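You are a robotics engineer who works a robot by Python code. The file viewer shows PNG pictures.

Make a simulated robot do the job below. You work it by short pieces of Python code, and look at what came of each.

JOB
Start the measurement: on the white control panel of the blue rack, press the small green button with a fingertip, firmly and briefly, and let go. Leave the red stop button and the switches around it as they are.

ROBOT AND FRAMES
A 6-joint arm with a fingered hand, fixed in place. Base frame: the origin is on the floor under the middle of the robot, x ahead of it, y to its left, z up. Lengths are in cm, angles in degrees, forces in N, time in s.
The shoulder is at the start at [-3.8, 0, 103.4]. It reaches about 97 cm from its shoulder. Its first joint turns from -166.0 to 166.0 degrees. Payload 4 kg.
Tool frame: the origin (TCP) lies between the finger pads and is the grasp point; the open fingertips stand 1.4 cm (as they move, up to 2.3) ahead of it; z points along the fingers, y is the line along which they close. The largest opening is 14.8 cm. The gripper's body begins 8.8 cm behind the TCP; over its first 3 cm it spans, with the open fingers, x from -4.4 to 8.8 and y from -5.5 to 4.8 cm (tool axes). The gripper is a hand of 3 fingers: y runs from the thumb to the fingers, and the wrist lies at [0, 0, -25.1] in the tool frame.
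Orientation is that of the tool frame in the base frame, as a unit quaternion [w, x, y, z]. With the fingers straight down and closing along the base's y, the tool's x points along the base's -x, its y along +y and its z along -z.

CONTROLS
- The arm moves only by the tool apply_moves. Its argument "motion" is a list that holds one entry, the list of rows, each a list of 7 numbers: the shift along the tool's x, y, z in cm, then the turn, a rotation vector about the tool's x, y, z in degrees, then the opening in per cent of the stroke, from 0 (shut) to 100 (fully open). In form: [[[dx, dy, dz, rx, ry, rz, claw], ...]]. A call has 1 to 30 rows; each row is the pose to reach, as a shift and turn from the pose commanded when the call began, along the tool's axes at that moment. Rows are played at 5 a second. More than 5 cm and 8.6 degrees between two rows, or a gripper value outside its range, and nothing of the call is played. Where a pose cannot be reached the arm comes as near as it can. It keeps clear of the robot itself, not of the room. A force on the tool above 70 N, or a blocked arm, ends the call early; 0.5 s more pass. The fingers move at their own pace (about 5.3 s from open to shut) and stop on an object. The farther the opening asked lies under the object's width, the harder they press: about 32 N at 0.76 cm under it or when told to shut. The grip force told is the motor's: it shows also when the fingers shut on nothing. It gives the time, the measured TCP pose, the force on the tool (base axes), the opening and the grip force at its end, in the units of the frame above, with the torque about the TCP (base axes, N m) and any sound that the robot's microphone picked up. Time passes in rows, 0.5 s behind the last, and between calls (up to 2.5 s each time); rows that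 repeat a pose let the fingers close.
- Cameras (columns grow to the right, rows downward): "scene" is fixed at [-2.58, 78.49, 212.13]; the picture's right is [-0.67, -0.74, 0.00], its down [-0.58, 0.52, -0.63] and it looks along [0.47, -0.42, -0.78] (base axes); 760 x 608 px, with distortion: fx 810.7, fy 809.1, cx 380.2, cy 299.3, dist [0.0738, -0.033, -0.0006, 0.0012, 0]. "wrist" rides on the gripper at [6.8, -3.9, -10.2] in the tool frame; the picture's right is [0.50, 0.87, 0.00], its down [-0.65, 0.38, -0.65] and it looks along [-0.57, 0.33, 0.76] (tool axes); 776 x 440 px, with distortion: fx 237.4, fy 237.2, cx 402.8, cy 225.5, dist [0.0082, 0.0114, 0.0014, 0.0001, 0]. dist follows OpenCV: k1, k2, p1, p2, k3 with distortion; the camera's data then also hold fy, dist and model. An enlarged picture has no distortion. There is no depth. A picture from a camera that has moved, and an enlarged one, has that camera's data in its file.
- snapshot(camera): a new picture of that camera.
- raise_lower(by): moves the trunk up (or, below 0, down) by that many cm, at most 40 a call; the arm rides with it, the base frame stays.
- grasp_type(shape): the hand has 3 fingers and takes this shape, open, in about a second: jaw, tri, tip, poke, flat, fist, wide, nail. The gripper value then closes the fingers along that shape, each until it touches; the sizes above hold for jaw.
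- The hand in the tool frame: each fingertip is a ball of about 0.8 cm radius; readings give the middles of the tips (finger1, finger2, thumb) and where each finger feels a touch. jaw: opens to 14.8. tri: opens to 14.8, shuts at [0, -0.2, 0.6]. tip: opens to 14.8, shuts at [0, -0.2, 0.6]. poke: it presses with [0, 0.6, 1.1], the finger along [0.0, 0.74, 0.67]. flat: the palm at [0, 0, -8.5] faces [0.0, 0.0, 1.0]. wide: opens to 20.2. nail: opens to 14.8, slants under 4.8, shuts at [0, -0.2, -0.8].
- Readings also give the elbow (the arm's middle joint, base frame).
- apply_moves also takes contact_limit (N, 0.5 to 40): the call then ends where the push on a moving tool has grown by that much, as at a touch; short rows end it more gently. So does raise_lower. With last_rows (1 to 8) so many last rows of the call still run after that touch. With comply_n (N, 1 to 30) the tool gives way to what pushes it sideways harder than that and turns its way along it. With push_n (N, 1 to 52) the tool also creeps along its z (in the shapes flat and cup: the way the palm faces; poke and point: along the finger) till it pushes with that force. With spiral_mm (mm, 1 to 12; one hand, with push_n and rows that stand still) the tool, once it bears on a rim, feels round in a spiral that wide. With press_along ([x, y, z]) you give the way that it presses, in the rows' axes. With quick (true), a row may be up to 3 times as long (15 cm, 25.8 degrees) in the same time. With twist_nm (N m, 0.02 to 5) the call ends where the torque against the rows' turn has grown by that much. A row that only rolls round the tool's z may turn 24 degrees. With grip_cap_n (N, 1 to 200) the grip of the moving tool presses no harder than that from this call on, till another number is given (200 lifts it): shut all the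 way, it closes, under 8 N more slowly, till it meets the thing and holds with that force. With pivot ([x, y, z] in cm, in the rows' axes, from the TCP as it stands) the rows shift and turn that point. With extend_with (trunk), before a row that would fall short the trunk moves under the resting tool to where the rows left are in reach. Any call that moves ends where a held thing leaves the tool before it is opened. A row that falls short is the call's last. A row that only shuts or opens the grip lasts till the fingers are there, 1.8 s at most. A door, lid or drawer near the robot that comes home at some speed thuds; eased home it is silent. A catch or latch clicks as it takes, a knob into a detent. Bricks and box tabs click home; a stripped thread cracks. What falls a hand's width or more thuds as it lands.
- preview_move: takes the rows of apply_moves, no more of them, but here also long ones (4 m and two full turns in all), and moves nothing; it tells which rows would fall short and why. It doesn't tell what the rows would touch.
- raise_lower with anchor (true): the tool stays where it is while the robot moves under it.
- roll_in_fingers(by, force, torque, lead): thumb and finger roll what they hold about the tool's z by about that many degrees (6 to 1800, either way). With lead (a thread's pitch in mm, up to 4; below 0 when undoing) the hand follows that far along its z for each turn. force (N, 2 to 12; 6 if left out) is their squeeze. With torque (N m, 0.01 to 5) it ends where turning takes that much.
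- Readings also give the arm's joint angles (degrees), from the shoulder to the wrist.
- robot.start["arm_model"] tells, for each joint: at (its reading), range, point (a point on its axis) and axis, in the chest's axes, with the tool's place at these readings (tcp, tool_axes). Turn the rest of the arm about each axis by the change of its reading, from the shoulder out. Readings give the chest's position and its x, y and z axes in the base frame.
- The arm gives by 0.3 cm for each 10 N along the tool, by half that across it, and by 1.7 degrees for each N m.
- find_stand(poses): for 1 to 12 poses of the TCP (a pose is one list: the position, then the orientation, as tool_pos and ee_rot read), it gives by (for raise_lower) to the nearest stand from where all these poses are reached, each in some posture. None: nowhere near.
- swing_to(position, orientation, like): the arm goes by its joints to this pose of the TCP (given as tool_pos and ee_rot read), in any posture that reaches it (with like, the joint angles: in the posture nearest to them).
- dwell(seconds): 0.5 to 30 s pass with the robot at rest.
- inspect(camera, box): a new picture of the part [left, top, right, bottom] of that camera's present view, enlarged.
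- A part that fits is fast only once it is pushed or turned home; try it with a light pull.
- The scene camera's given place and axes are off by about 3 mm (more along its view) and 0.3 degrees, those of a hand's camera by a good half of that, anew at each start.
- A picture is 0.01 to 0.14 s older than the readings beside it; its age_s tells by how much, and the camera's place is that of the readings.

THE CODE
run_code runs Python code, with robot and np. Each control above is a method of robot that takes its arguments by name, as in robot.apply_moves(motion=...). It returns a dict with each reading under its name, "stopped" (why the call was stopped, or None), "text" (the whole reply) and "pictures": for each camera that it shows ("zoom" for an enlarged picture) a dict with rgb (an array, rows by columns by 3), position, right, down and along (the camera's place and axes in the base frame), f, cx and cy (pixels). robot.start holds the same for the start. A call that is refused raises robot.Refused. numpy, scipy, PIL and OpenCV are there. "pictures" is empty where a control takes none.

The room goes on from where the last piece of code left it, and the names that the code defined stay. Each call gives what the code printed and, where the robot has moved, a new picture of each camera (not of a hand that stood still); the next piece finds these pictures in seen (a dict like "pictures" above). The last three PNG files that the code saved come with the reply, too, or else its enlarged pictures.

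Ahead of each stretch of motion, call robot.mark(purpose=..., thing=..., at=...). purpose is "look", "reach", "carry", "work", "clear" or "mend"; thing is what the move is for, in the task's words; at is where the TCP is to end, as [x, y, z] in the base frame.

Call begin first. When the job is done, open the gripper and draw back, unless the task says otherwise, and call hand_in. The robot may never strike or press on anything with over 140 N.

Request:
begin()

```text
The code runs in /workdir/runs/start0.
clock: 0.0
tool_pos: [40.67, 1.25, 130.11]
ee_rot: [0.0, 0.0, 1.0, 0.0]
wrist_force: [-1.7, 0.6, 1.3]
ft_torque: [-0.01, -0.04, 0.0]
finger_gap: 14.8
finger_force: 0.0
shape: jaw
fingertips: [[7.07, 4.06, 0.62], [-7.09, 4.06, 0.58], [0.0, -8.3, 0.59]]
joint angles: [-2.2, 5.6, 0.0, 51.0, -0.4, 112.7, -88.0]
elbow: [10.43, 0.42, 138.17]
trunk travel left (down, up): [-18.5, 13.2]
chest position: [-6.76, -0.05, 103.95]
chest axes: [[0.9829, 0.0, -0.1842], [0.0, 1.0, 0.0], [0.1842, 0.0, 0.9829]]
at 0 s; pictures: scene, wrist
```

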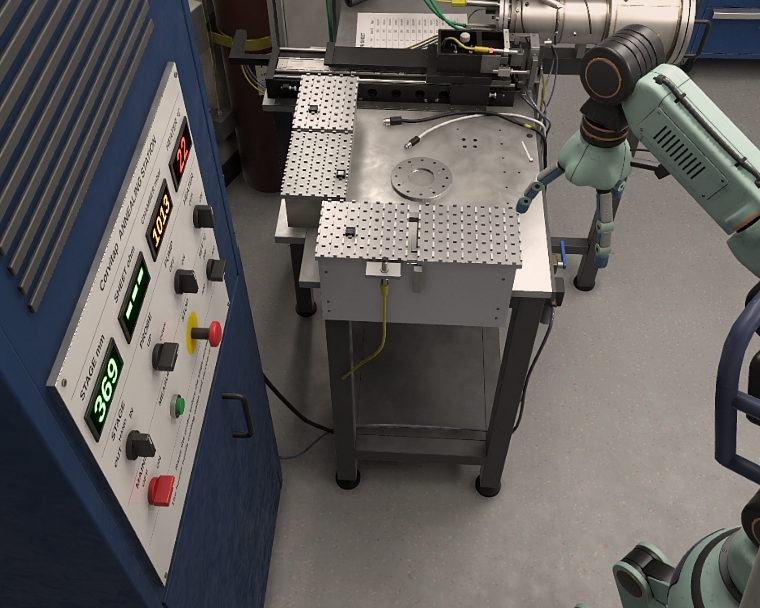

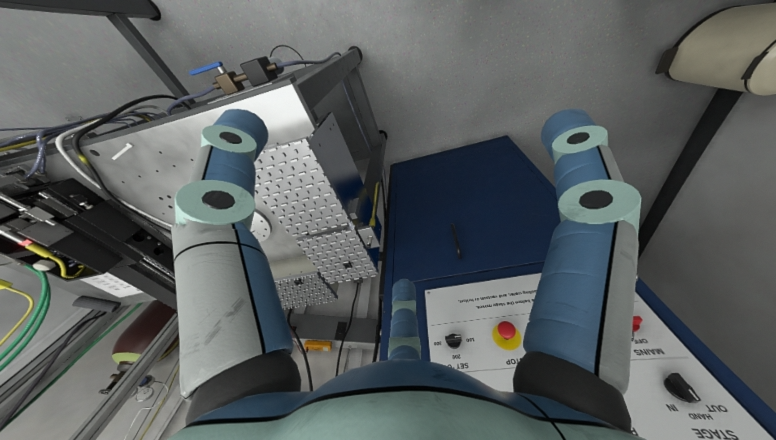

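```python
s=robot.start
print(s.keys())
for k,v in s.items():
    if k not in('pictures','text'): print(k,v)
for c,p in s['pictures'].items():
    print(c,{k:v for k,v in p.items() if k!='rgb'})
z1=robot.inspect(camera='scene',box=[60,180,300,560])
z2=robot.inspect(camera='scene',box=[125,355,235,455])
z3=robot.inspect(camera='wrist',box=[400,240,776,440])
for z in (z1,z2,z3):
    print({k:(v if k!='rgb' else v.shape) for k,v in z['pictures']['zoom'].items()})
```

```text
dict_keys(['stopped', 'text', 'clock', 'tool_pos', 'ee_rot', 'wrist_force', 'ft_torque', 'finger_gap', 'finger_force', 'shape', 'fingertips', 'joint angles', 'elbow', 'trunk travel left (down, up)', 'chest position', 'chest axes', 'pictures', 'arm_model'])
stopped None
clock 0.0
tool_pos [40.67, 1.25, 130.11]
ee_rot [0.0, 0.0, 1.0, 0.0]
wrist_force [-1.7, 0.6, 1.3]
ft_torque [-0.01, -0.04, 0.0]
finger_gap 14.8
finger_force 0.0
shape jaw
fingertips [[7.07, 4.06, 0.62], [-7.09, 4.06, 0.58], [0.0, -8.3, 0.59]]
joint angles [-2.2, 5.6, 0.0, 51.0, -0.4, 112.7, -88.0]
elbow [10.43, 0.42, 138.17]
trunk travel left (down, up) [-18.5, 13.2]
chest position [-6.76, -0.05, 103.95]
chest axes [[0.9829, 0.0, -0.1842], [0.0, 1.0, 0.0], [0.1842, 0.0, 0.9829]]
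arm_model {'at': [-2.21, 5.62, 0.0, 50.99, -0.44, 112.74, -88.0], 'range': [[-164.0, 164.0], [-84.0, 118.0], [0.0, 0.0], [2.0, 147.0], [-164.0, 164.0], [-115.0, 115.0], [-172.0, 172.0]], 'point': [[3.0, 0.0, -16.75], [3.0, 0.0, 0.0], [4.1, 0.04, 11.18], [10.44, 0.29, 36.89], [17.58, 0.56, 46.15], [37.19, 1.32, 59.08], [38.48, 1.32, 52.2]], 'axis': [[0.0, 0.0, -1.0], [-0.0385, 0.9993, 0.0], [0.0, 0.0, 0.0], [-0.0385, 0.9993, 0.0], [0.8343, 0.0321, 0.5504], [-0.0342, 0.9994, -0.0064], [0.185, 0.0, -0.9827]], 'slides': [False, False, False, False, False, False, False], 'tcp': [41.82, 1.32, 34.45], 'tool_axes': [[-0.9827, 0.0, -0.185], [0.0, 1.0, 0.0], [0.185, 0.0, -0.9827]]}
scene {'position': array([ -2.58,  78.49, 212.13]), 'right': array([-0.669 , -0.7433,  0.    ]), 'down': array([-0.5762,  0.5187, -0.6316]), 'along': array([ 0.4695, -0.4225, -0.7753]), 'f': 810.7, 'cx': 380.2, 'cy': 299.3, 'fy': 809.1, 'dist': array([ 0.0738, -0.033 , -0.0006,  0.0012,  0.    ]), 'model': 'radial', 'age_s': 0.076}
wrist {'position': array([ 33.93,  -2.56, 140.43]), 'right': array([-0.5021,  0.8648, -0.0009]), 'down': array([0.6536, 0.3801, 0.6545]), 'along': array([ 0.5663,  0.328 , -0.7561]), 'f': 237.4, 'cx': 402.8, 'cy': 225.5, 'fy': 237.2, 'dist': array([0.0082, 0.0114, 0.0014, 0.0001, 0.    ]), 'model': 'radial', 'age_s': 0.028}
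{'position': array([ -2.58,  78.49, 212.13]), 'right': array([-0.669 , -0.7433,  0.    ]), 'down': array([-0.5762,  0.5187, -0.6316]), 'along': array([ 0.4695, -0.4225, -0.7753]), 'f': 1298.9, 'cx': 615.8, 'cy': 191.0, 'age_s': 0.076, 'rgb': (607, 760, 3)}
{'position': array([ -2.58,  78.49, 212.13]), 'right': array([-0.669 , -0.7433,  0.    ]), 'down': array([-0.5762,  0.5187, -0.6316]), 'along': array([ 0.4695, -0.4225, -0.7753]), 'f': 4923.9, 'cx': 1589.4, 'cy': -337.1, 'age_s': 0.076, 'rgb': (607, 760, 3)}
{'position': array([ 33.93,  -2.56, 140.43]), 'right': array([-0.5021,  0.8648, -0.0009]), 'down': array([0.6536, 0.3801, 0.6545]), 'along': array([ 0.5663,  0.328 , -0.7561]), 'f': 524.6, 'cx': 6.2, 'cy': -26.2, 'age_s': 0.028, 'rgb': (443, 776, 3)}
at 0 s; pictures: 002_zoom.png, 003_zoom.png, 004_zoom.png
```

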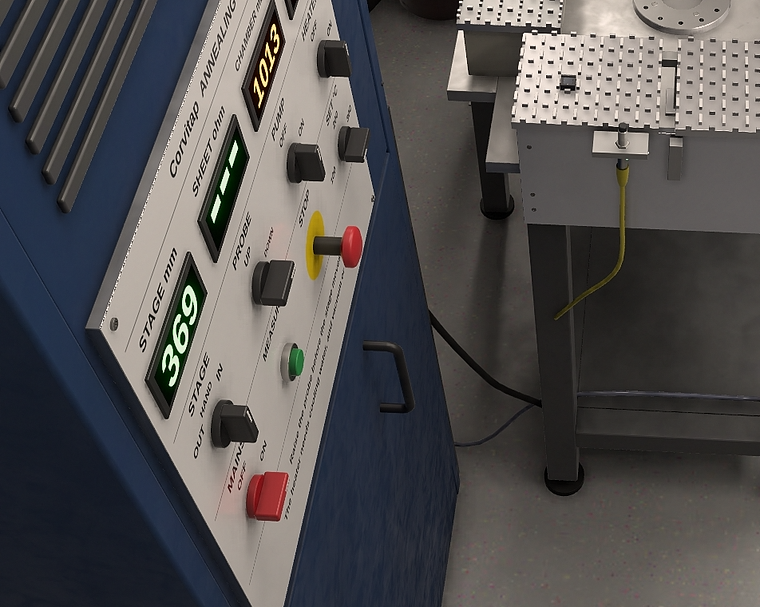

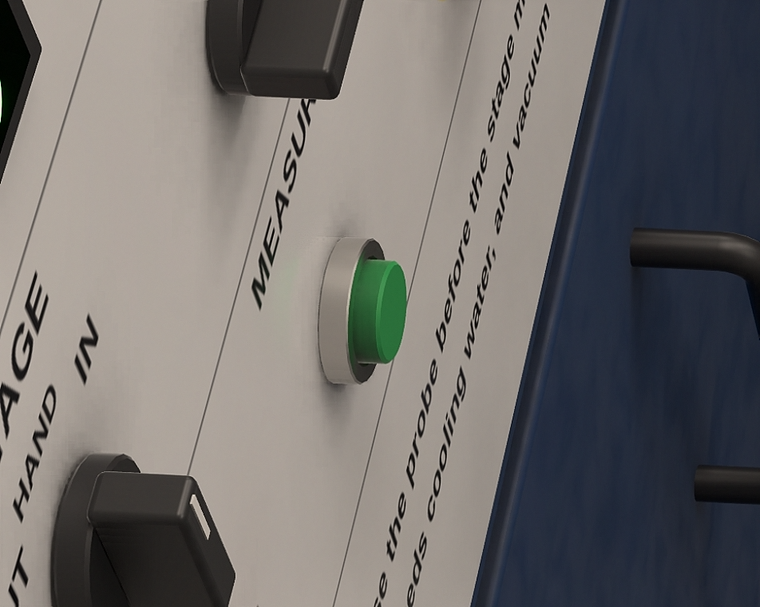

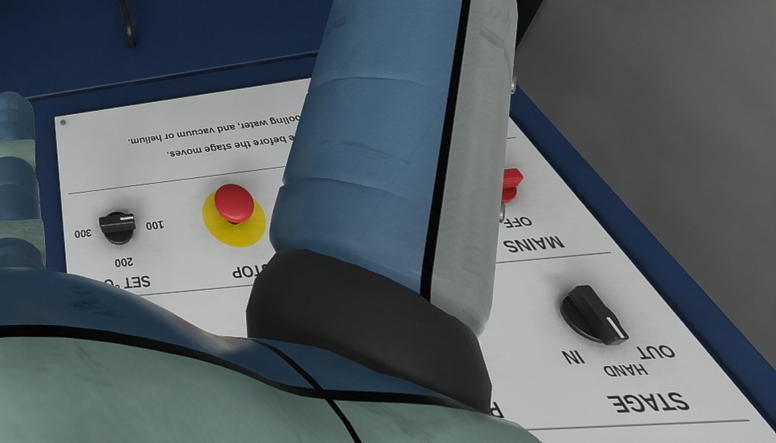

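```python
Z={}
Z['g']=z2['pictures']['zoom']
Z['s1']=robot.inspect(camera='scene',box=[150,240,270,360])['pictures']['zoom']
Z['w1']=robot.inspect(camera='wrist',box=[415,275,555,375])['pictures']['zoom']
Z['w2']=robot.inspect(camera='wrist',box=[610,300,776,440])['pictures']['zoom']
for k,z in Z.items(): print(k,{k:(v if k!='rgb' else v.shape) for k,v in z.items() if k in('f','cx','cy','rgb')})
```

```text
g {'f': 4923.9, 'cx': 1589.4, 'cy': -337.1, 'rgb': (607, 760, 3)}
s1 {'f': 4096.0, 'cx': 1236.7, 'cy': 299.8, 'rgb': (607, 760, 3)}
w1 {'f': 1057.0, 'cx': 24.4, 'cy': -218.5, 'rgb': (443, 776, 3)}
w2 {'f': 764.1, 'cx': -486.9, 'cy': -221.1, 'rgb': (443, 776, 3)}
at 0 s; pictures: 005_zoom.png, 006_zoom.png, 007_zoom.png
```

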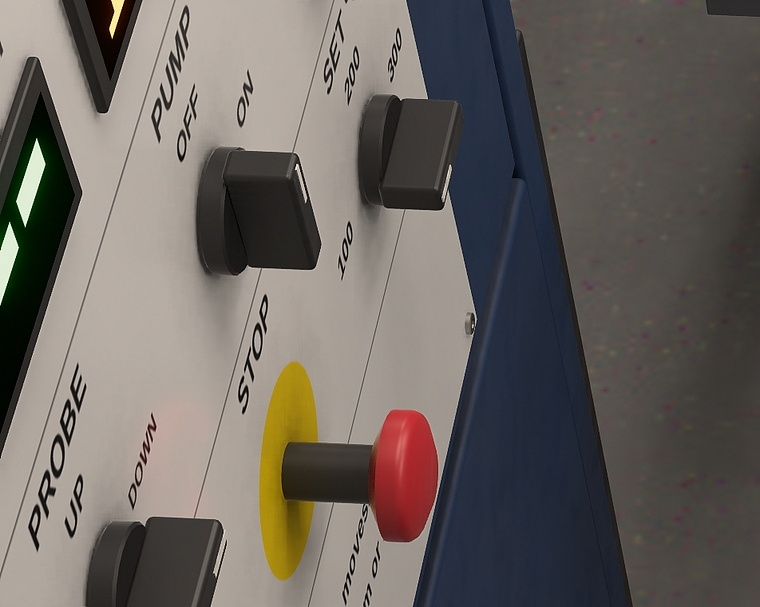

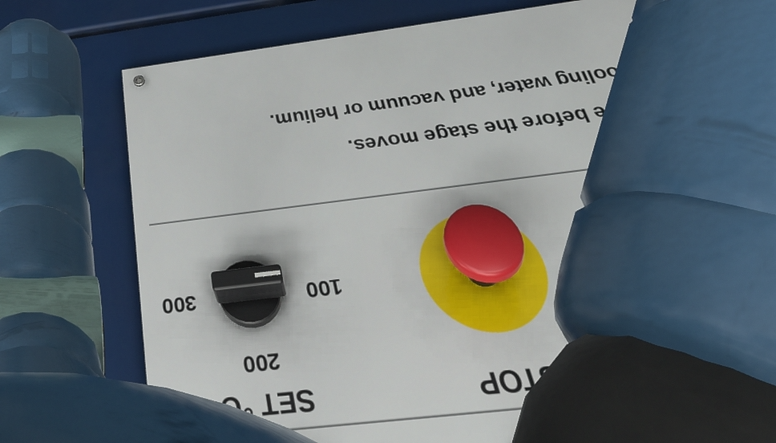

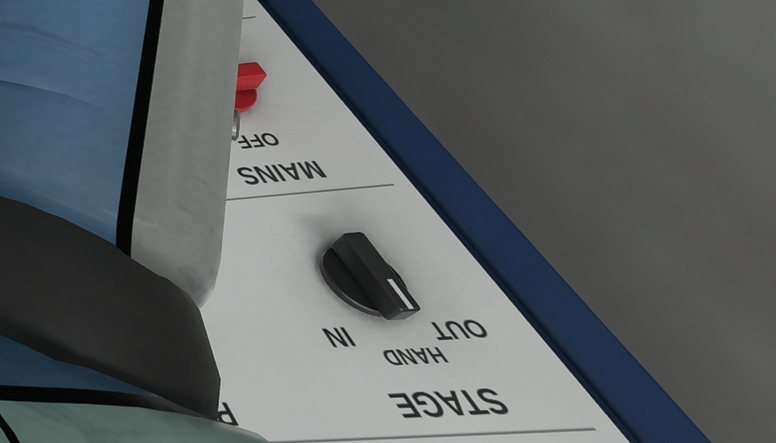

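```python
Z['s2']=robot.inspect(camera='scene',box=[85,395,215,525])['pictures']['zoom']
Z['s3']=robot.inspect(camera='scene',box=[20,360,260,600])['pictures']['zoom']
Z['s4']=robot.inspect(camera='scene',box=[80,50,300,320])['pictures']['zoom']
for k,z in Z.items(): print(k,{k:(v if k!='rgb' else v.shape) for k,v in z.items() if k in('f','cx','cy','rgb')})
```

```text
g {'f': 4923.9, 'cx': 1589.4, 'cy': -337.1, 'rgb': (607, 760, 3)}
s1 {'f': 4096.0, 'cx': 1236.7, 'cy': 299.8, 'rgb': (607, 760, 3)}
w1 {'f': 1057.0, 'cx': 24.4, 'cy': -218.5, 'rgb': (443, 776, 3)}
w2 {'f': 764.1, 'cx': -486.9, 'cy': -221.1, 'rgb': (443, 776, 3)}
s2 {'f': 3799.6, 'cx': 1450.4, 'cy': -446.0, 'rgb': (607, 760, 3)}
s3 {'f': 2064.7, 'cx': 978.9, 'cy': -153.3, 'rgb': (607, 760, 3)}
s4 {'f': 1830.7, 'cx': 806.2, 'cy': 559.8, 'rgb': (607, 760, 3)}
at 0 s; pictures: 008_zoom.png, 009_zoom.png, 010_zoom.png
```

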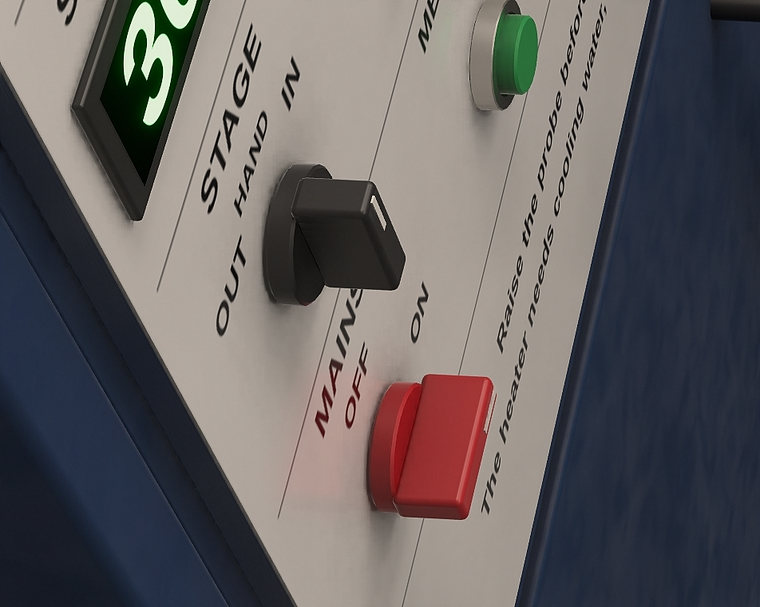

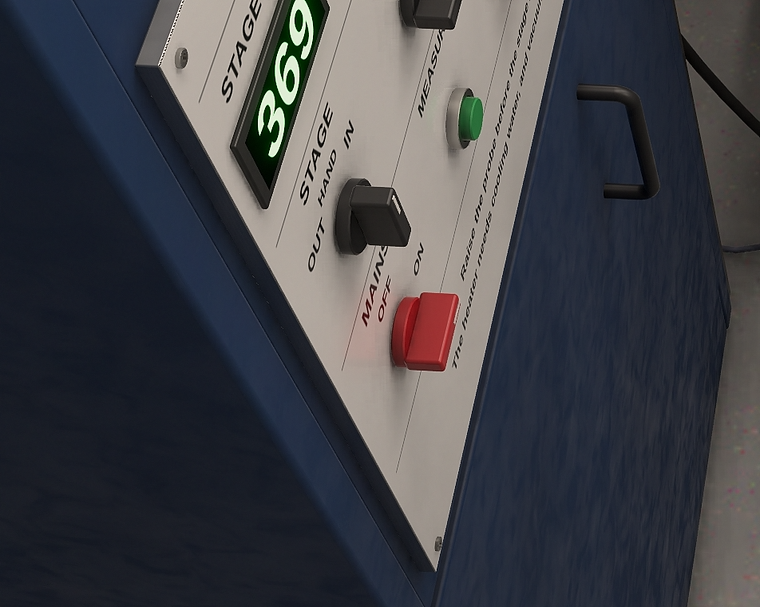

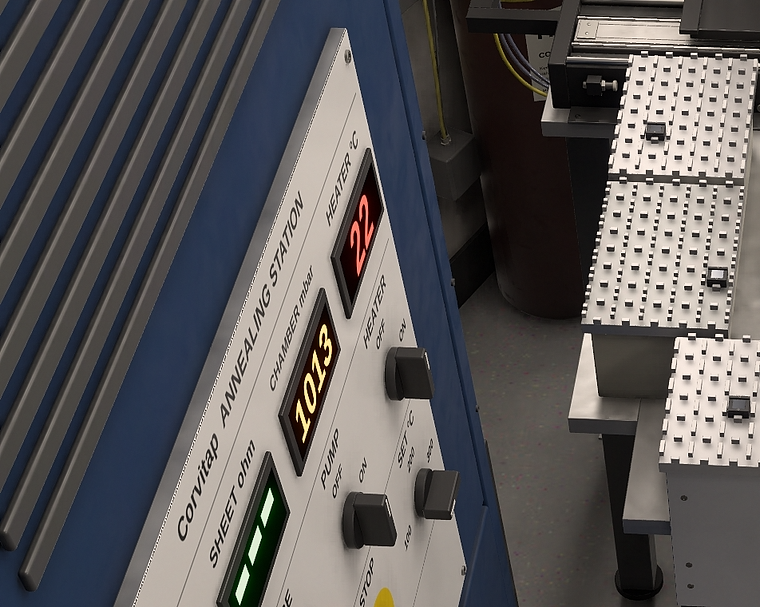

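```python
np.set_printoptions(precision=3,suppress=True)
def ray(z,u,v):
    d=z['along']+z['right']*(u-z['cx'])/z['f']+z['down']*(v-z['cy'])/z.get('fy',z['f'])
    return np.array(z['position'],float),d/np.linalg.norm(d)
def tri(*rs):
    A=np.zeros((3,3));b=np.zeros(3)
    for o,d in rs:
        M=np.eye(3)-np.outer(d,d);A+=M;b+=M@o
    p=np.linalg.solve(A,b)
    return p,[np.linalg.norm(np.cross(p-o,d)) for o,d in rs]
def proj(z,p):
    q=np.array(p)-z['position']
    return np.array([z['cx']+z['f']*(q@z['right'])/(q@z['along']),z['cy']+z.get('fy',z['f'])*(q@z['down'])/(q@z['along'])])
F={'screw':(('s1',471,324),('w1',139,80)),
'100':(('s1',345.5,251),('w1',324,288)),
'200':(('s1',353,76),('w1',261.5,362)),
'300':(('s1',395,54),('w1',179,304)),
'yellow':(('s1',289,470),('w1',483,272)),
'red':(('s1',418,476),('w1',483,239)),
'line':(('s2',279,517),('w2',393,184.5)),
'line2':(('s2',157.5,290),('w2',595,429.5)),
'IN':(('s2',291,84),('w2',339,336.5)),
'HAND':(('s2',251,163),('w2',415,355.5)),
'OUT':(('s2',232,287),('w2',459,330)),
'STAGE':(('s2',232,120),('w2',447,404)),
}
P={}
for k,obs in F.items():
    P[k],e=tri(*[ray(Z[n],u,v) for n,u,v in obs]);print(k,P[k],np.round(e,2))
pts=np.array([P[k] for k in P if k not in('red',)])
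c=pts.mean(0);U,S,Vt=np.linalg.svd(pts-c);n=Vt[2]
if n@(np.array([0,0,120])-c)<0:n=-n
print(c,n,S,(pts-c)@n, (P['red']-c)@n)
def onplane(z,u,v,h=0):
    o,d=ray(z,u,v);return o+d*((c-o)@n+h)/(d@n)
print('base',onplane(Z['g'],341,311))
for h in(0.8,1,1.2,1.4,1.6): print(h,onplane(Z['g'],392,312,h),onplane(Z['g'],392,312,h)-h*n)
```

```text
screw [85.171 36.912 97.562] [0.67 0.67]
100 [ 78.479  43.702 113.005] [0.62 0.62]
200 [ 81.374  40.669 116.638] [0.62 0.62]
300 [ 84.385  37.678 113.044] [0.61 0.61]
yellow [ 72.307  49.96  113.098] [0.59 0.59]
red [ 69.572  47.171 113.017] [0.59 0.59]
line [ 50.015  72.364 120.107] [0.42 0.42]
line2 [ 50.014  72.273 132.233] [0.4 0.4]
IN [ 55.951  66.326 127.696] [0.43 0.43]
HAND [ 53.85   68.446 128.78 ] [0.41 0.41]
OUT [ 51.765  70.516 127.762] [0.4 0.4]
STAGE [ 53.905  68.391 130.884] [0.49 0.49]
[ 65.202  57.022 120.074] [-0.71  -0.704 -0.003] [73.39  15.716  0.088] [ 0.036 -0.037  0.028  0.005 -0.056 -0.007  0.018  0.    -0.002  0.025
 -0.01 ] 3.849614564905862
base [ 63.129  59.152 111.99 ]
0.8 [ 63.145  58.005 110.681] [ 63.713  58.568 110.684]
1 [ 62.733  58.133 111.317] [ 63.444  58.837 111.32 ]
1.2 [ 62.322  58.261 111.952] [ 63.174  59.106 111.955]
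1.4 [ 61.91   58.39  112.587] [ 62.905  59.375 112.591]
1.6 [ 61.499  58.518 113.222] [ 62.636  59.644 113.227]
at 0 s; pictures: none, as the robot has not moved
```

```python
B=np.array([62.32,58.26,111.95]); N=np.array([-0.71,-0.704,0]);N/=np.linalg.norm(N)
robot.mark(purpose='reach',thing='small green button',at=list(np.round(B+N*10,1)))
r=robot.grasp_type(shape='poke')
print(r['text'])
```

```text
clock: 1.6
tool_pos: [40.68, 1.25, 130.12]
ee_rot: [0.0, 0.0, 1.0, 0.0]
wrist_force: [-0.3, 0.4, -0.2]
ft_torque: [-0.03, -0.02, 0.01]
finger_gap: 0.0
finger_force: 0.0
shape: poke
fingertips: [[1.52, 0.81, -3.21], [-1.48, 0.86, -3.1], [-0.02, 0.13, 0.63]]
joint angles: [-2.2, 5.6, 0.0, 51.0, -0.4, 112.7, -88.0]
elbow: [10.43, 0.42, 138.17]
trunk travel left (down, up): [-18.5, 13.2]
chest position: [-6.76, -0.05, 103.95]
chest axes: [[0.9829, 0.0, -0.1842], [0.0, 1.0, 0.0], [0.1842, 0.0, 0.9829]]
at 2 s; pictures: scene, wrist
```

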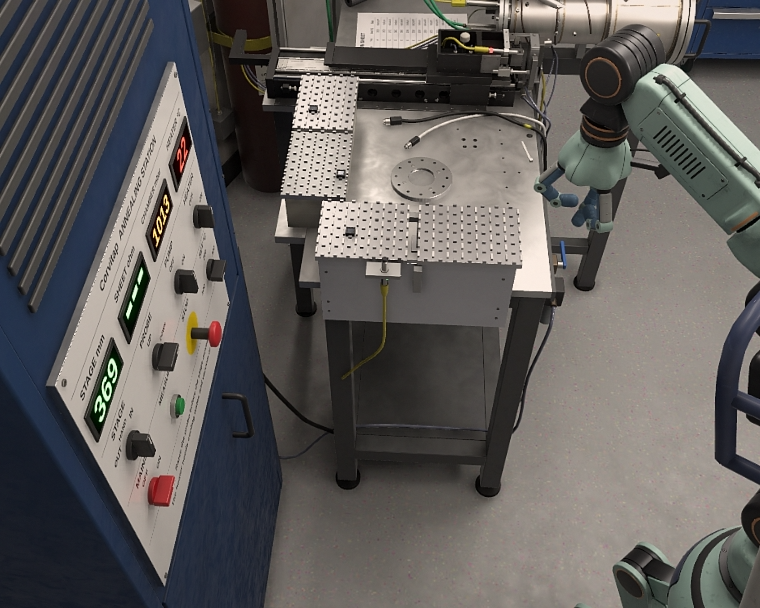

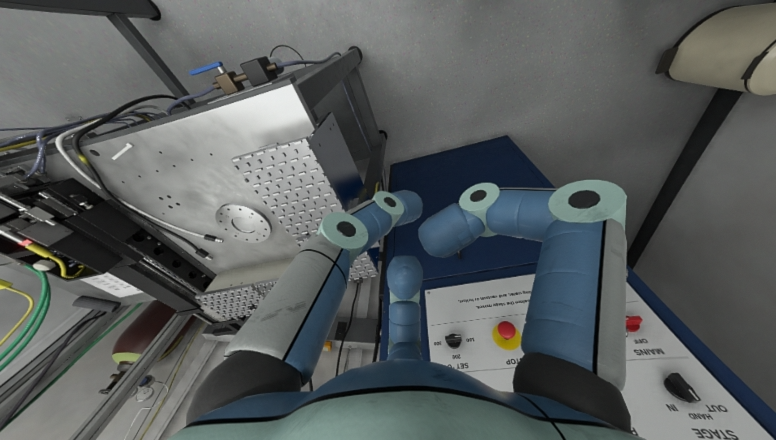

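```python
from scipy.spatial.transform import Rotation as Rot
def Rq(q): return Rot.from_quat([q[1],q[2],q[3],q[0]])
def qR(R): q=R.as_quat(); return [q[3],q[0],q[1],q[2]]
print('plate corner',tri(ray(seen['scene'],521,263),ray(seen['wrist'],305,139)))
print('knuckle',tri(ray(seen['scene'],541,186),ray(seen['wrist'],405,292)))
print('knuckle',tri(ray(seen['scene'],605,226),ray(seen['wrist'],578,215)))
th=np.radians(20); up=np.array([0,0,1.])
zt=-N*np.cos(th)-up*np.sin(th); yt=-N*np.sin(th)+up*np.cos(th); xt=np.cross(yt,zt)
Rg=Rot.from_matrix(np.c_[xt,yt,zt]); TIP=np.array([-0.02,0.13,0.63])
def tcp_for(B,gap): return B+N*(gap+0.8)-Rg.apply(TIP)
def rows_to(p0,R0,p1,R1,n,claw=0):
    rv=(R0.inv()*R1).as_rotvec(degrees=True); d=R0.inv().apply(p1-p0)
    out=[]
    for i in range(1,n+1):
        t=i/n; s_=t*t*(3-2*t)
        out.append([*map(float,d*s_),*map(float,rv*s_),claw])
    return out
p0=np.array(r['tool_pos']);R0=Rq(r['ee_rot']);p1=tcp_for(B,9)
rows=rows_to(p0,R0,p1,Rg,19)
print(p1,qR(Rg),rows[-1])
print(robot.preview_move(motion=[rows])['text'])
print(robot.preview_move(motion=[rows+rows_to(p0,R0,tcp_for(B,-1.5),Rg,1)])['text'])
zz=robot.inspect(camera='scene',box=[510,130,680,260])
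```

```text
plate corner (array([56.05 , -9.603, 97.997]), [np.float64(0.6209999688774615), np.float64(0.6209999688774702)])
knuckle (array([ 45.562,   4.023, 132.065]), [np.float64(0.4790318036175974), np.float64(0.4790318036175999)])
knuckle (array([ 34.669,   4.871, 134.016]), [np.float64(0.6197001483220126), np.float64(0.6197001483220267)])
[ 54.895  50.926 112.043] [np.float64(0.22062198815592207), np.float64(0.3150808526283625), np.float64(0.7561310256627607), np.float64(0.5294486440433046)] [-14.214972602733333, 49.675884326933236, 18.076687350407, -66.1397215340489, -27.560514178458117, 39.360493388752744, 0]
every row is in reach
fingertips at the last pose, as now bent (base frame): [[52.0, 50.2, 113.9], [54.2, 48.2, 113.9], [55.4, 51.4, 112.0]]
every row is in reach
fingertips at the last pose, as now bent (base frame): [[59.5, 57.6, 113.9], [61.7, 55.6, 113.9], [62.8, 58.8, 112.0]]
at 2 s; pictures: scene, wrist, 015_zoom.png
```

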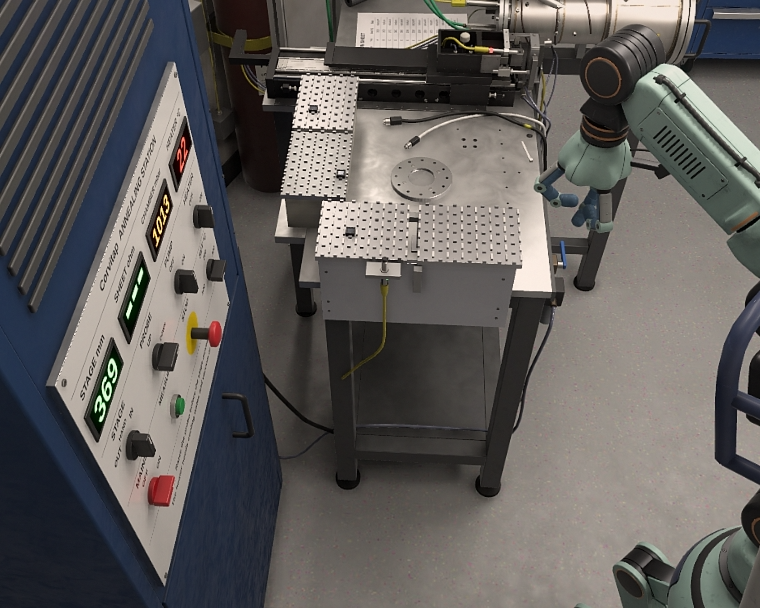

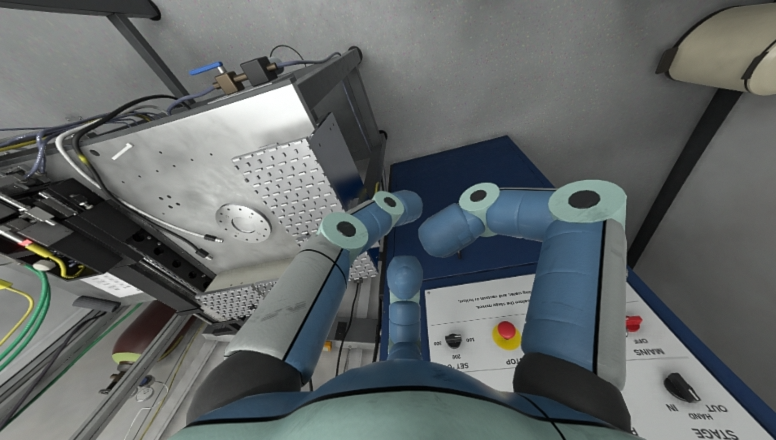

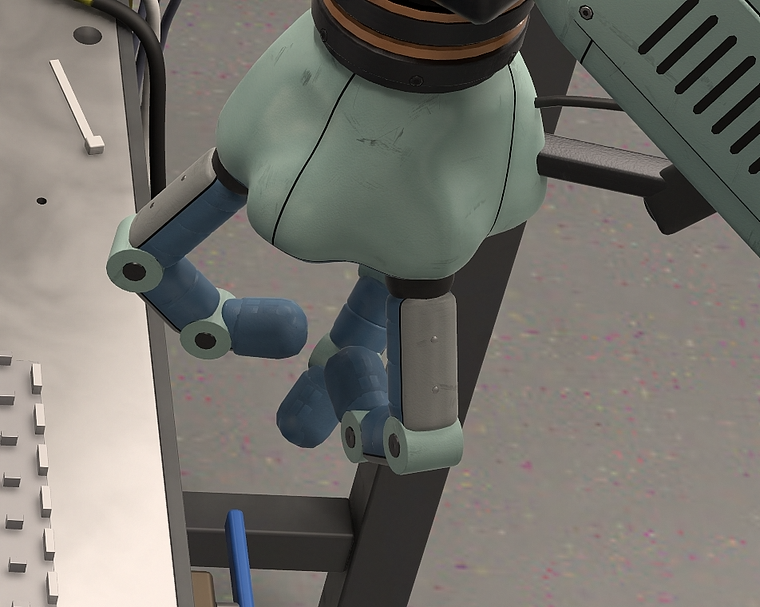

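```python
Z['hand0']=zz['pictures']['zoom']; r0=r
robot.mark(purpose='reach',thing='small green button',at=[float(x) for x in np.round(p1,1)])
r=robot.apply_moves(motion=[rows_to(p0,R0,p1,Rg,19,claw=100)])
print(r['text'])
Z['w3']=robot.inspect(camera='wrist',box=[365,120,505,200])['pictures']['zoom']
Z['s5']=robot.inspect(camera='scene',box=[150,350,290,460])['pictures']['zoom']
for k in('w3','s5'): print(k,{a:v for a,v in Z[k].items() if a!='rgb'},proj(Z[k],B))
```

```text
clock: 6.5
tool_pos: [55.04, 50.93, 112.1]
ee_rot: [0.215, 0.308, 0.76, 0.53]
wrist_force: [0.0, -0.3, 0.6]
ft_torque: [0.02, 0.01, 0.02]
finger_gap: 0.0
finger_force: 0.0
shape: poke
fingertips: [[1.75, 1.08, -3.2], [-1.56, 1.0, -3.18], [-0.02, -0.07, 0.58]]
joint angles: [-41.4, 22.2, 0.0, 88.0, 164.2, 7.7, -172.7]
elbow: [15.06, 11.79, 133.33]
joints allow a turn about the tool's z of: [0.0, 0.0]
trunk travel left (down, up): [-18.5, 13.2]
chest position: [-6.75, -0.05, 103.92]
chest axes: [[0.9829, 0.0, -0.1844], [0.0, 1.0, 0.0], [0.1844, 0.0, 0.9829]]
w3 {'position': array([ 42.64,  47.68, 111.89]), 'right': array([-0.15 ,  0.564,  0.812]), 'down': array([ 0.134, -0.802,  0.582]), 'along': array([0.98 , 0.196, 0.044]), 'f': 1312.9, 'cx': 210.3, 'cy': 583.7, 'age_s': 0.027} [398.88  226.511]
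s5 {'position': array([ -2.58,  78.49, 212.13]), 'right': array([-0.669, -0.743,  0.   ]), 'down': array([-0.576,  0.519, -0.632]), 'along': array([ 0.469, -0.422, -0.775]), 'f': 4428.0, 'cx': 1251.3, 'cy': -273.2, 'age_s': 0.109} [174.304 310.624]
at 6 s; pictures: scene, wrist, 018_zoom.png, 019_zoom.png
```

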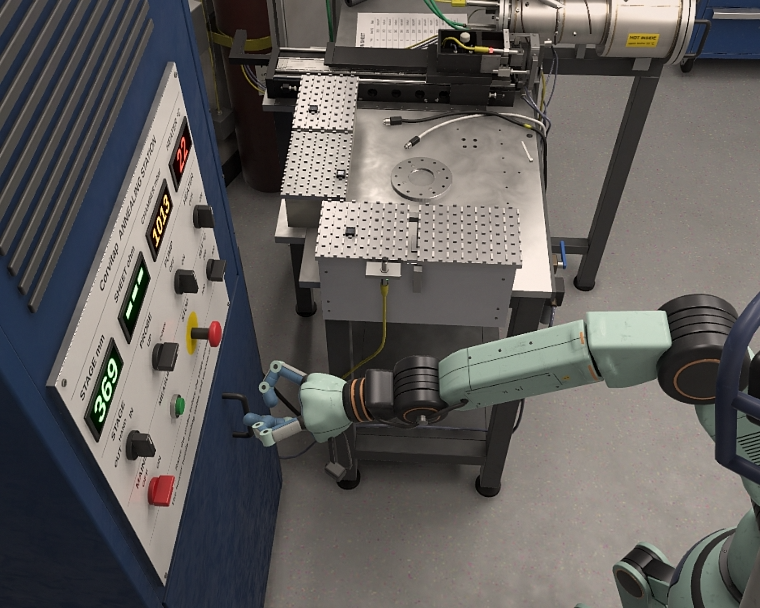

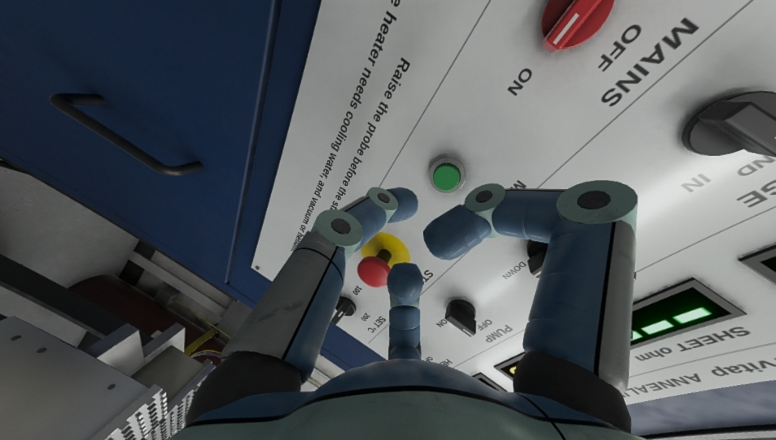

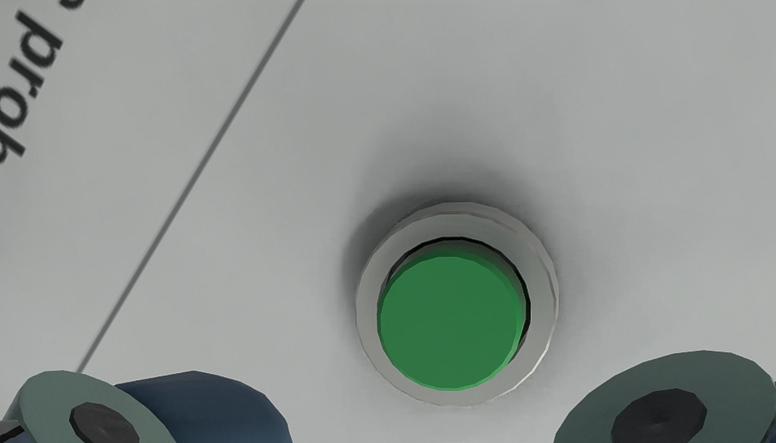

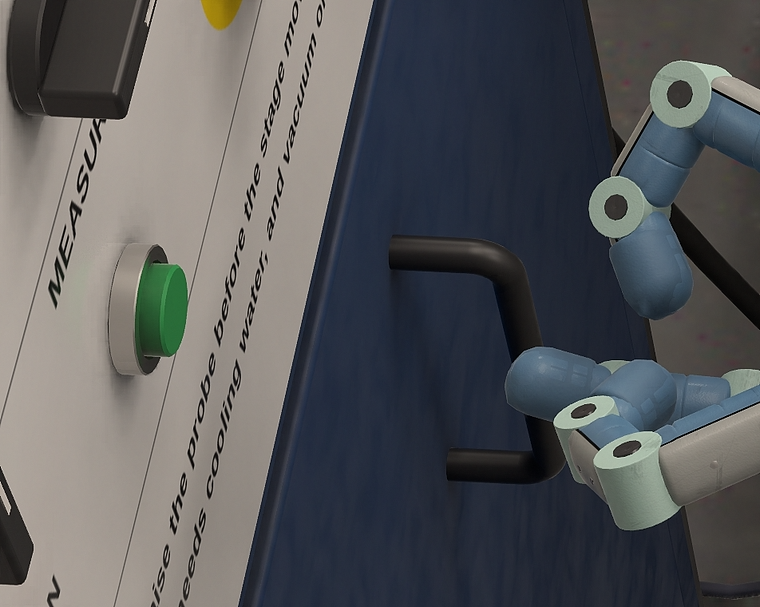

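```python
r1=r
Z['w4']=robot.inspect(camera='wrist',box=[480,0,776,210])['pictures']['zoom']
Z['w5']=robot.inspect(camera='wrist',box=[240,215,460,345])['pictures']['zoom']
Z['w6']=robot.inspect(camera='wrist',box=[420,220,776,420])['pictures']['zoom']
print(tri(ray(Z['w3'],449,323),ray(Z['g'],392,312)))
print(onplane(Z['w3'],449,323,1.2))
tipw=np.array(r['tool_pos'])+Rq(r['ee_rot']).apply(r['fingertips'][2]);print(tipw,proj(Z['s5'],tipw),proj(Z['w5'],tipw))
for t in r0['fingertips']: print(proj(Z['hand0'],np.array(r0['tool_pos'])+Rq(r0['ee_rot']).apply(t)))
for t in r['fingertips']: print(proj(Z['s5'],np.array(r['tool_pos'])+Rq(r['ee_rot']).apply(t)))
for k in P: print(k,proj(Z['w4'],P[k]),proj(Z['w5'],P[k]))
```

```text
(array([ 61.927,  57.906, 113.227]), [np.float64(0.6718748776113946), np.float64(0.6718748776114081)])
[ 62.878  57.693 113.562]
[ 55.417  51.289 111.834] [544.932 328.206] [571.407 -38.171]
[354.679 320.932]
[276.914 274.296]
[306.135 373.64 ]
[646.279 342.651]
[662.63 234.92]
[544.932 328.206]
screw [-375.754  553.185] [ 64.978 161.586]
100 [-160.943  602.424] [408.59  240.348]
200 [-143.355  662.124] [436.724 335.844]
300 [-204.537  660.816] [338.857 333.752]
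yellow [-99.391 523.811] [507.049 114.599]
red [-127.636  564.925] [461.869 180.365]
line [732.639 -97.532] [1837.969 -879.305]
line2 [1084.355  204.392] [2400.575 -396.347]
IN [560.274 358.898] [1562.253 -149.198]
HAND [699.767 303.807] [1785.387 -237.321]
OUT [813.888 192.512] [1967.936 -415.35 ]
STAGE [746.34  345.821] [1859.886 -170.116]
at 6 s; pictures: 021_zoom.png, 022_zoom.png, 023_zoom.png
```

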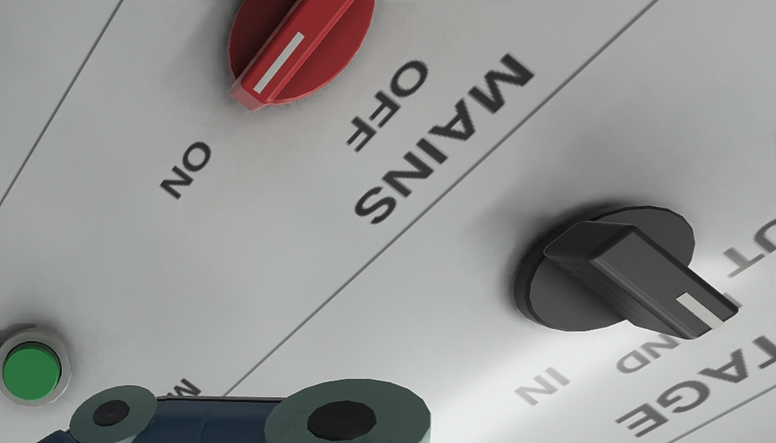

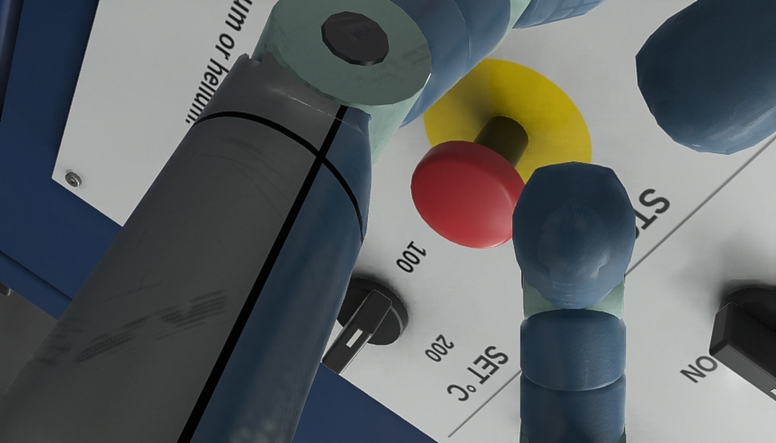

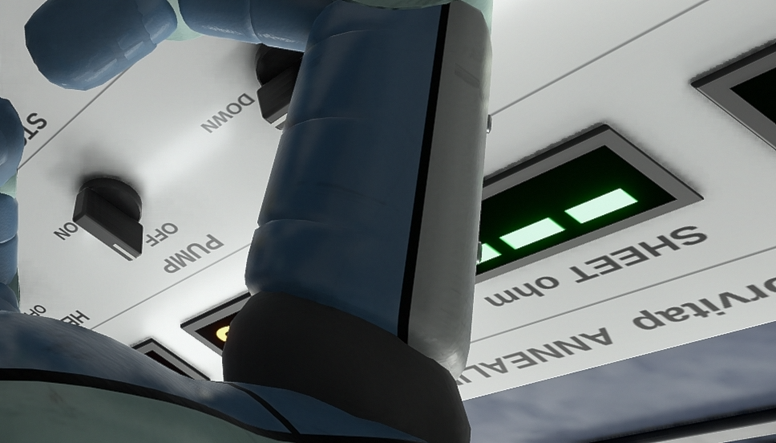

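```python
from scipy.optimize import least_squares
G={k:list(v) for k,v in F.items()}
G['screw'].append(('w5',72.5,179.5));G['100'].append(('w5',411,257));G['200'].append(('w5',439.5,348));G['yellow'].append(('w5',508,135))
G['IN'].append(('w4',542,386))
del G['red']
G['ON']=[('s2',420,313),('w4',186,169)]
G['OFF']=[('s2',358,386),('w4',388,105),('w2',257,141)]
G['ONp']=[('s1',245,98),('w5',699,369)]
G['DOWN']=[('s1',143,462),('w6',228,113)]
G['green']=[('g',392,312),('w3',449,323)]
names=list(G)
tip0=np.array(r0['tool_pos'])+Rq(r0['ee_rot']).apply(r0['fingertips'][2])
def cam(n,x):
    z=dict(Z[n]);A=np.c_[z['right'],z['down'],z['along']]
    if n[0]=='w':
        e=x[6:12]+(x[12:18] if n in('w1','w2') else x[18:24])
    else: e=x[:6]
    z['position']=z['position']+A@e[:3];A=A@Rot.from_rotvec(e[3:],degrees=True).as_matrix()
    z['right'],z['down'],z['along']=A.T;return z
def res(x):
    o=list(x[:24]/np.r_[.3,.3,.6,.3,.3,.3,.18,.18,.3,.18,.18,.18,[.05]*3,[.1]*3,[.05]*3,[.1]*3])
    for i,k in enumerate(names):
        p=x[24+3*i:27+3*i]
        for n_,u,v in G[k]: o+=list((proj(cam(n_,x),p)-[u,v])/1.5)
    o+=list((proj(cam('s5',x),tipw)-[538,380])/4)+list((proj(cam('hand0',x),tip0)-[306,418])/4)
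    return np.array(o)
x0=np.r_[np.zeros(24),np.concatenate([tri(*[ray(Z[n_],u,v) for n_,u,v in G[k]])[0] for k in names])]
sol=least_squares(res,x0);x=sol.x
print(sol.cost,x[:24].reshape(4,6))
P2={k:x[24+3*i:27+3*i] for i,k in enumerate(names)}
for k in P2:print(k,P2[k])
pts=np.array([P2[k] for k in P2 if k!='green']);c2=pts.mean(0);n2=np.linalg.svd(pts-c2)[2][2];n2*=np.sign(n2@N)
print(n2,(pts-c2)@n2,'cap height',(P2['green']-c2)@n2)
print('sd',np.sqrt(np.diag(np.linalg.inv(sol.jac.T@sol.jac)))[-3:])
B2=P2['green'];print('cap dia',140/1312.9*((B2-Z['w3']['position'])@Z['w3']['along']))
d=B2-tipw;print('along',d@-N,'lateral',d-(d@N)*N)
TIP=np.array(r['fingertips'][2])
for gap in(5,2,0,-1):
    print(gap,robot.preview_move(motion=[rows_to(p1,Rg,tcp_for(B2,gap),Rg,6,100)])['text'])
print((Rg.inv()*Rq(r['ee_rot'])).as_rotvec(degrees=True))
```

```text
6.557915687553111 [[ 0.053 -0.357  0.25   0.477 -0.006 -0.172]
 [-0.016 -0.044 -0.235  0.025 -0.056  0.007]
 [-0.016 -0.004  0.01   0.052 -0.073  0.05 ]
 [ 0.015  0.001 -0.017 -0.044  0.055 -0.047]]
screw [85.388 36.283 98.209]
100 [ 78.722  43.129 113.505]
200 [ 81.664  40.165 117.115]
300 [ 84.697  37.155 113.55 ]
yellow [ 72.528  49.35  113.577]
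line [ 50.264  71.559 120.488]
line2 [ 50.266  71.574 132.518]
IN [ 56.216  65.635 128.043]
HAND [ 54.102  67.752 129.123]
OUT [ 52.021  69.793 128.098]
STAGE [ 54.114  67.725 131.184]
ON [ 57.118  64.718 113.471]
OFF [ 54.099  67.692 117.166]
ONp [ 75.577  46.309 125.519]
DOWN [ 66.278  55.562 125.516]
green [ 62.466  57.598 113.51 ]
[-0.707 -0.708  0.003] [ 0.062 -0.022  0.008 -0.016 -0.048 -0.011  0.017  0.001 -0.     0.022
  0.018 -0.036  0.004 -0.011  0.012] cap height 1.2241939654228475
sd [0.153 0.094 0.177]
cap dia 2.286140521903582
along 9.447636753628393 lateral [ 0.341 -0.343  1.676]
5 every row is in reach
fingertips at the last pose, as now bent (base frame): [[54.9, 52.6, 115.8], [57.2, 50.2, 115.8], [58.4, 53.6, 113.6]]
2 every row is in reach
fingertips at the last pose, as now bent (base frame): [[57.0, 54.7, 115.8], [59.4, 52.3, 115.8], [60.5, 55.7, 113.6]]
0 every row is in reach
fingertips at the last pose, as now bent (base frame): [[58.5, 56.1, 115.8], [60.8, 53.7, 115.8], [61.9, 57.1, 113.6]]
-1 would fall short: row 4 (row 4: the arm can't take that pose from this posture; short by 1.3 cm and 0.0 degrees; another posture of the arm reaches the last pose; with extend_with the robot looks for a place from which the rows are in reach)
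fingertips at the last pose, as now bent (base frame): [[59.2, 56.8, 115.8], [61.5, 54.4, 115.8], [62.7, 57.9, 113.6]]
[ 0.211  1.035 -0.398]
at 6 s; pictures: scene, wrist
```

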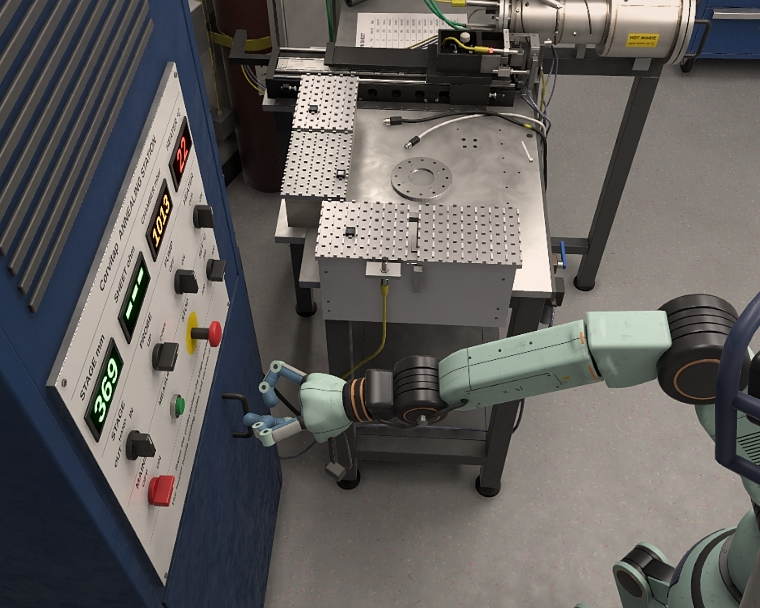

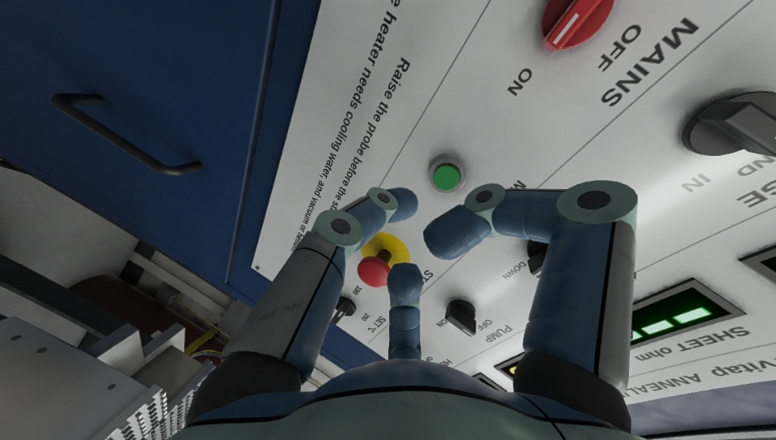

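```python
M=robot.start['arm_model']
def fk(q,rd):
    R=Rot.identity();t=np.zeros(3)
    for i in range(7):
        a=np.array(M['axis'][i]);pt=np.array(M['point'][i])
        if not a.any():continue
        Ri=Rot.from_rotvec(a/np.linalg.norm(a)*(q[i]-M['at'][i]),degrees=True)
        t=t+R.apply(pt-Ri.apply(pt));R=R*Ri
    C=Rot.from_matrix(np.array(rd['chest axes']).T)
    return np.array(rd['chest position'])+C.apply(R.apply(M['tcp'])+t),C*R*Rot.from_matrix(np.array(M['tool_axes']).T)
pp,RR=fk(r['joint angles'],r);print(pp,np.round(qR(RR),3),r['tool_pos'],r['ee_rot'])
def ik(p,R,q0,rd):
    def f(q):
        pp,RR=fk(q,rd);return np.r_[pp-p,(R.inv()*RR).as_rotvec(degrees=True),1e-3*(q-q0)]
    s_=least_squares(f,q0);return s_.x,s_.cost
def ori(pitch,yaw,roll=0):
    th=np.radians(pitch);h=Rot.from_euler('z',yaw,degrees=True).apply(-N)
    zt=h*np.cos(th)-up*np.sin(th); yt=h*np.sin(th)+up*np.cos(th)
    return Rot.from_matrix(np.c_[np.cross(yt,zt),yt,zt])*Rot.from_euler('z',roll,degrees=True)
N=np.array([-1,-1,0])/2**.5
def tcpR(B,gap,R): return B+N*(gap+0.8)-R.apply(TIP)
for pitch,yaw in[(20,0),(10,0),(10,5),(10,-5),(5,4),(5,-4),(15,8),(15,-8),(8,6),(8,-6)]:
    R2=ori(pitch,yaw);q=np.array(r['joint angles']);print(pitch,yaw)
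    out=[]
    for row in rows_to(p1,Rg,tcpR(B2,2,R2),R2,6,100):
        q,cst=ik(p1+Rg.apply(row[:3]),Rg*Rot.from_rotvec(row[3:6],degrees=True),q,r);out.append(np.round(q[4:]).tolist())
    for gap in(0,-1.5):
        q,cst=ik(tcpR(B2,gap,R2),R2,q,r);out.append(np.round(q[3:]).tolist())
    print(out)
```

```text
[ 55.087  50.784 111.989] [0.216 0.308 0.761 0.529] [55.04, 50.93, 112.1] [0.215, 0.308, 0.76, 0.53]
20 0
[[176.0, 8.0, -184.0], [174.0, 6.0, -182.0], [169.0, 3.0, -177.0], [138.0, 1.0, -146.0], [34.0, 2.0, -41.0], [21.0, 2.0, -29.0], [61.0, 8.0, 5.0, -16.0], [55.0, 5.0, 8.0, -13.0]]
10 0
[[176.0, 9.0, -183.0], [174.0, 10.0, -182.0], [172.0, 12.0, -180.0], [171.0, 14.0, -179.0], [170.0, 15.0, -178.0], [169.0, 15.0, -177.0], [69.0, 168.0, 13.0, -176.0], [64.0, 166.0, 10.0, -173.0]]
10 5
[[172.0, 9.0, -180.0], [163.0, 10.0, -172.0], [155.0, 12.0, -164.0], [149.0, 15.0, -158.0], [145.0, 16.0, -155.0], [144.0, 17.0, -153.0], [68.0, 138.0, 14.0, -147.0], [63.0, 131.0, 13.0, -141.0]]
10 -5
[[179.0, 9.0, -187.0], [184.0, 11.0, -191.0], [189.0, 13.0, -196.0], [192.0, 15.0, -199.0], [194.0, 16.0, -201.0], [195.0, 17.0, -201.0], [70.0, 198.0, 14.0, -205.0], [64.0, 202.0, 12.0, -208.0]]
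5 4
[[173.0, 9.0, -181.0], [167.0, 13.0, -175.0], [162.0, 16.0, -171.0], [159.0, 20.0, -168.0], [157.0, 23.0, -166.0], [156.0, 24.0, -166.0], [71.0, 154.0, 21.0, -163.0], [66.0, 151.0, 19.0, -160.0]]
5 -4
[[178.0, 10.0, -186.0], [181.0, 13.0, -188.0], [183.0, 17.0, -190.0], [184.0, 20.0, -191.0], [185.0, 23.0, -191.0], [185.0, 24.0, -192.0], [72.0, 186.0, 21.0, -192.0], [67.0, 187.0, 19.0, -193.0]]
15 8
[[170.0, 8.0, -178.0], [153.0, 8.0, -162.0], [134.0, 9.0, -144.0], [119.0, 11.0, -130.0], [110.0, 13.0, -121.0], [107.0, 13.0, -118.0], [64.0, 95.0, 13.0, -105.0], [58.0, 83.0, 12.0, -93.0]]
15 -8
[[182.0, 8.0, -189.0], [194.0, 9.0, -201.0], [208.0, 10.0, -214.0], [219.0, 11.0, -225.0], [227.0, 12.0, -232.0], [230.0, 12.0, -235.0], [66.0, 242.0, 11.0, -247.0], [60.0, 255.0, 10.0, -260.0]]
8 6
[[171.0, 9.0, -179.0], [162.0, 11.0, -171.0], [154.0, 14.0, -163.0], [149.0, 17.0, -158.0], [145.0, 19.0, -155.0], [144.0, 20.0, -154.0], [69.0, 140.0, 18.0, -149.0], [64.0, 135.0, 16.0, -144.0]]
8 -6
[[180.0, 9.0, -187.0], [185.0, 12.0, -192.0], [190.0, 14.0, -196.0], [193.0, 17.0, -199.0], [195.0, 19.0, -201.0], [196.0, 20.0, -202.0], [71.0, 198.0, 18.0, -204.0], [66.0, 201.0, 15.0, -207.0]]
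at 6 s; pictures: none, as the robot has not moved
```

```python
R2=ori(8,7);p2=tcpR(B2,2,R2)
rows=rows_to(p1,Rg,p2,R2,7,100)
ext=[rows_to(p1,Rg,tcpR(B2,g,R2),R2,1,100)[0] for g in(1,0,-1,-1.5,0,2,5,9,13)]
t=robot.preview_move(motion=[rows+ext])['text'];print(t)
if t.startswith('every row'):
    robot.mark(purpose='reach',thing='small green button',at=[float(v) for v in np.round(p2,1)])
    r=robot.apply_moves(motion=[rows]);print(p2,np.round(qR(R2),3));print(r['text'])
    Z['w7']=robot.inspect(camera='wrist',box=[340,205,500,305])['pictures']['zoom']
    Z['s6']=robot.inspect(camera='scene',box=[140,355,260,455])['pictures']['zoom']
    tip2=np.array(r['tool_pos'])+Rq(r['ee_rot']).apply(r['fingertips'][2])
    for k in('w7','s6'): print(k,'cap',proj(cam(k,x),B2),'tip',proj(cam(k,x),tip2))
    d=B2-tip2;print('along',d@-N,'lateral',d-(d@N)*N)
```

```text
every row is in reach
fingertips at the last pose, as now bent (base frame): [[49.2, 46.1, 115.1], [51.8, 44.1, 115.1], [52.7, 47.9, 113.6]]
[ 60.123  55.185 113.66 ] [0.214 0.246 0.714 0.62 ]
clock: 8.3
tool_pos: [60.15, 55.32, 113.66]
ee_rot: [0.214, 0.245, 0.715, 0.619]
wrist_force: [-0.1, -0.6, 0.5]
ft_torque: [0.01, 0.01, 0.0]
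finger_gap: 0.0
finger_force: 0.0
shape: poke
fingertips: [[1.75, 1.08, -3.2], [-1.56, 1.0, -3.18], [-0.02, -0.07, 0.58]]
joint angles: [-38.3, 32.8, 0.0, 74.6, 139.7, 20.3, -150.5]
elbow: [20.0, 14.73, 128.96]
joints allow a turn about the tool's z of: [320.0, -20.0]
trunk travel left (down, up): [-18.5, 13.2]
chest position: [-6.76, -0.05, 103.92]
chest axes: [[0.9829, 0.0, -0.1843], [0.0, 1.0, 0.0], [0.1843, 0.0, 0.9829]]
w7 cap [314.382 -74.372] tip [304.967  -1.491]
s6 cap [272.329 310.934] tip [385.243 319.217]
along 2.6859390458680865 lateral [ 0.053 -0.053  0.002]
at 8 s; pictures: scene, wrist, 031_zoom.png, 032_zoom.png
```

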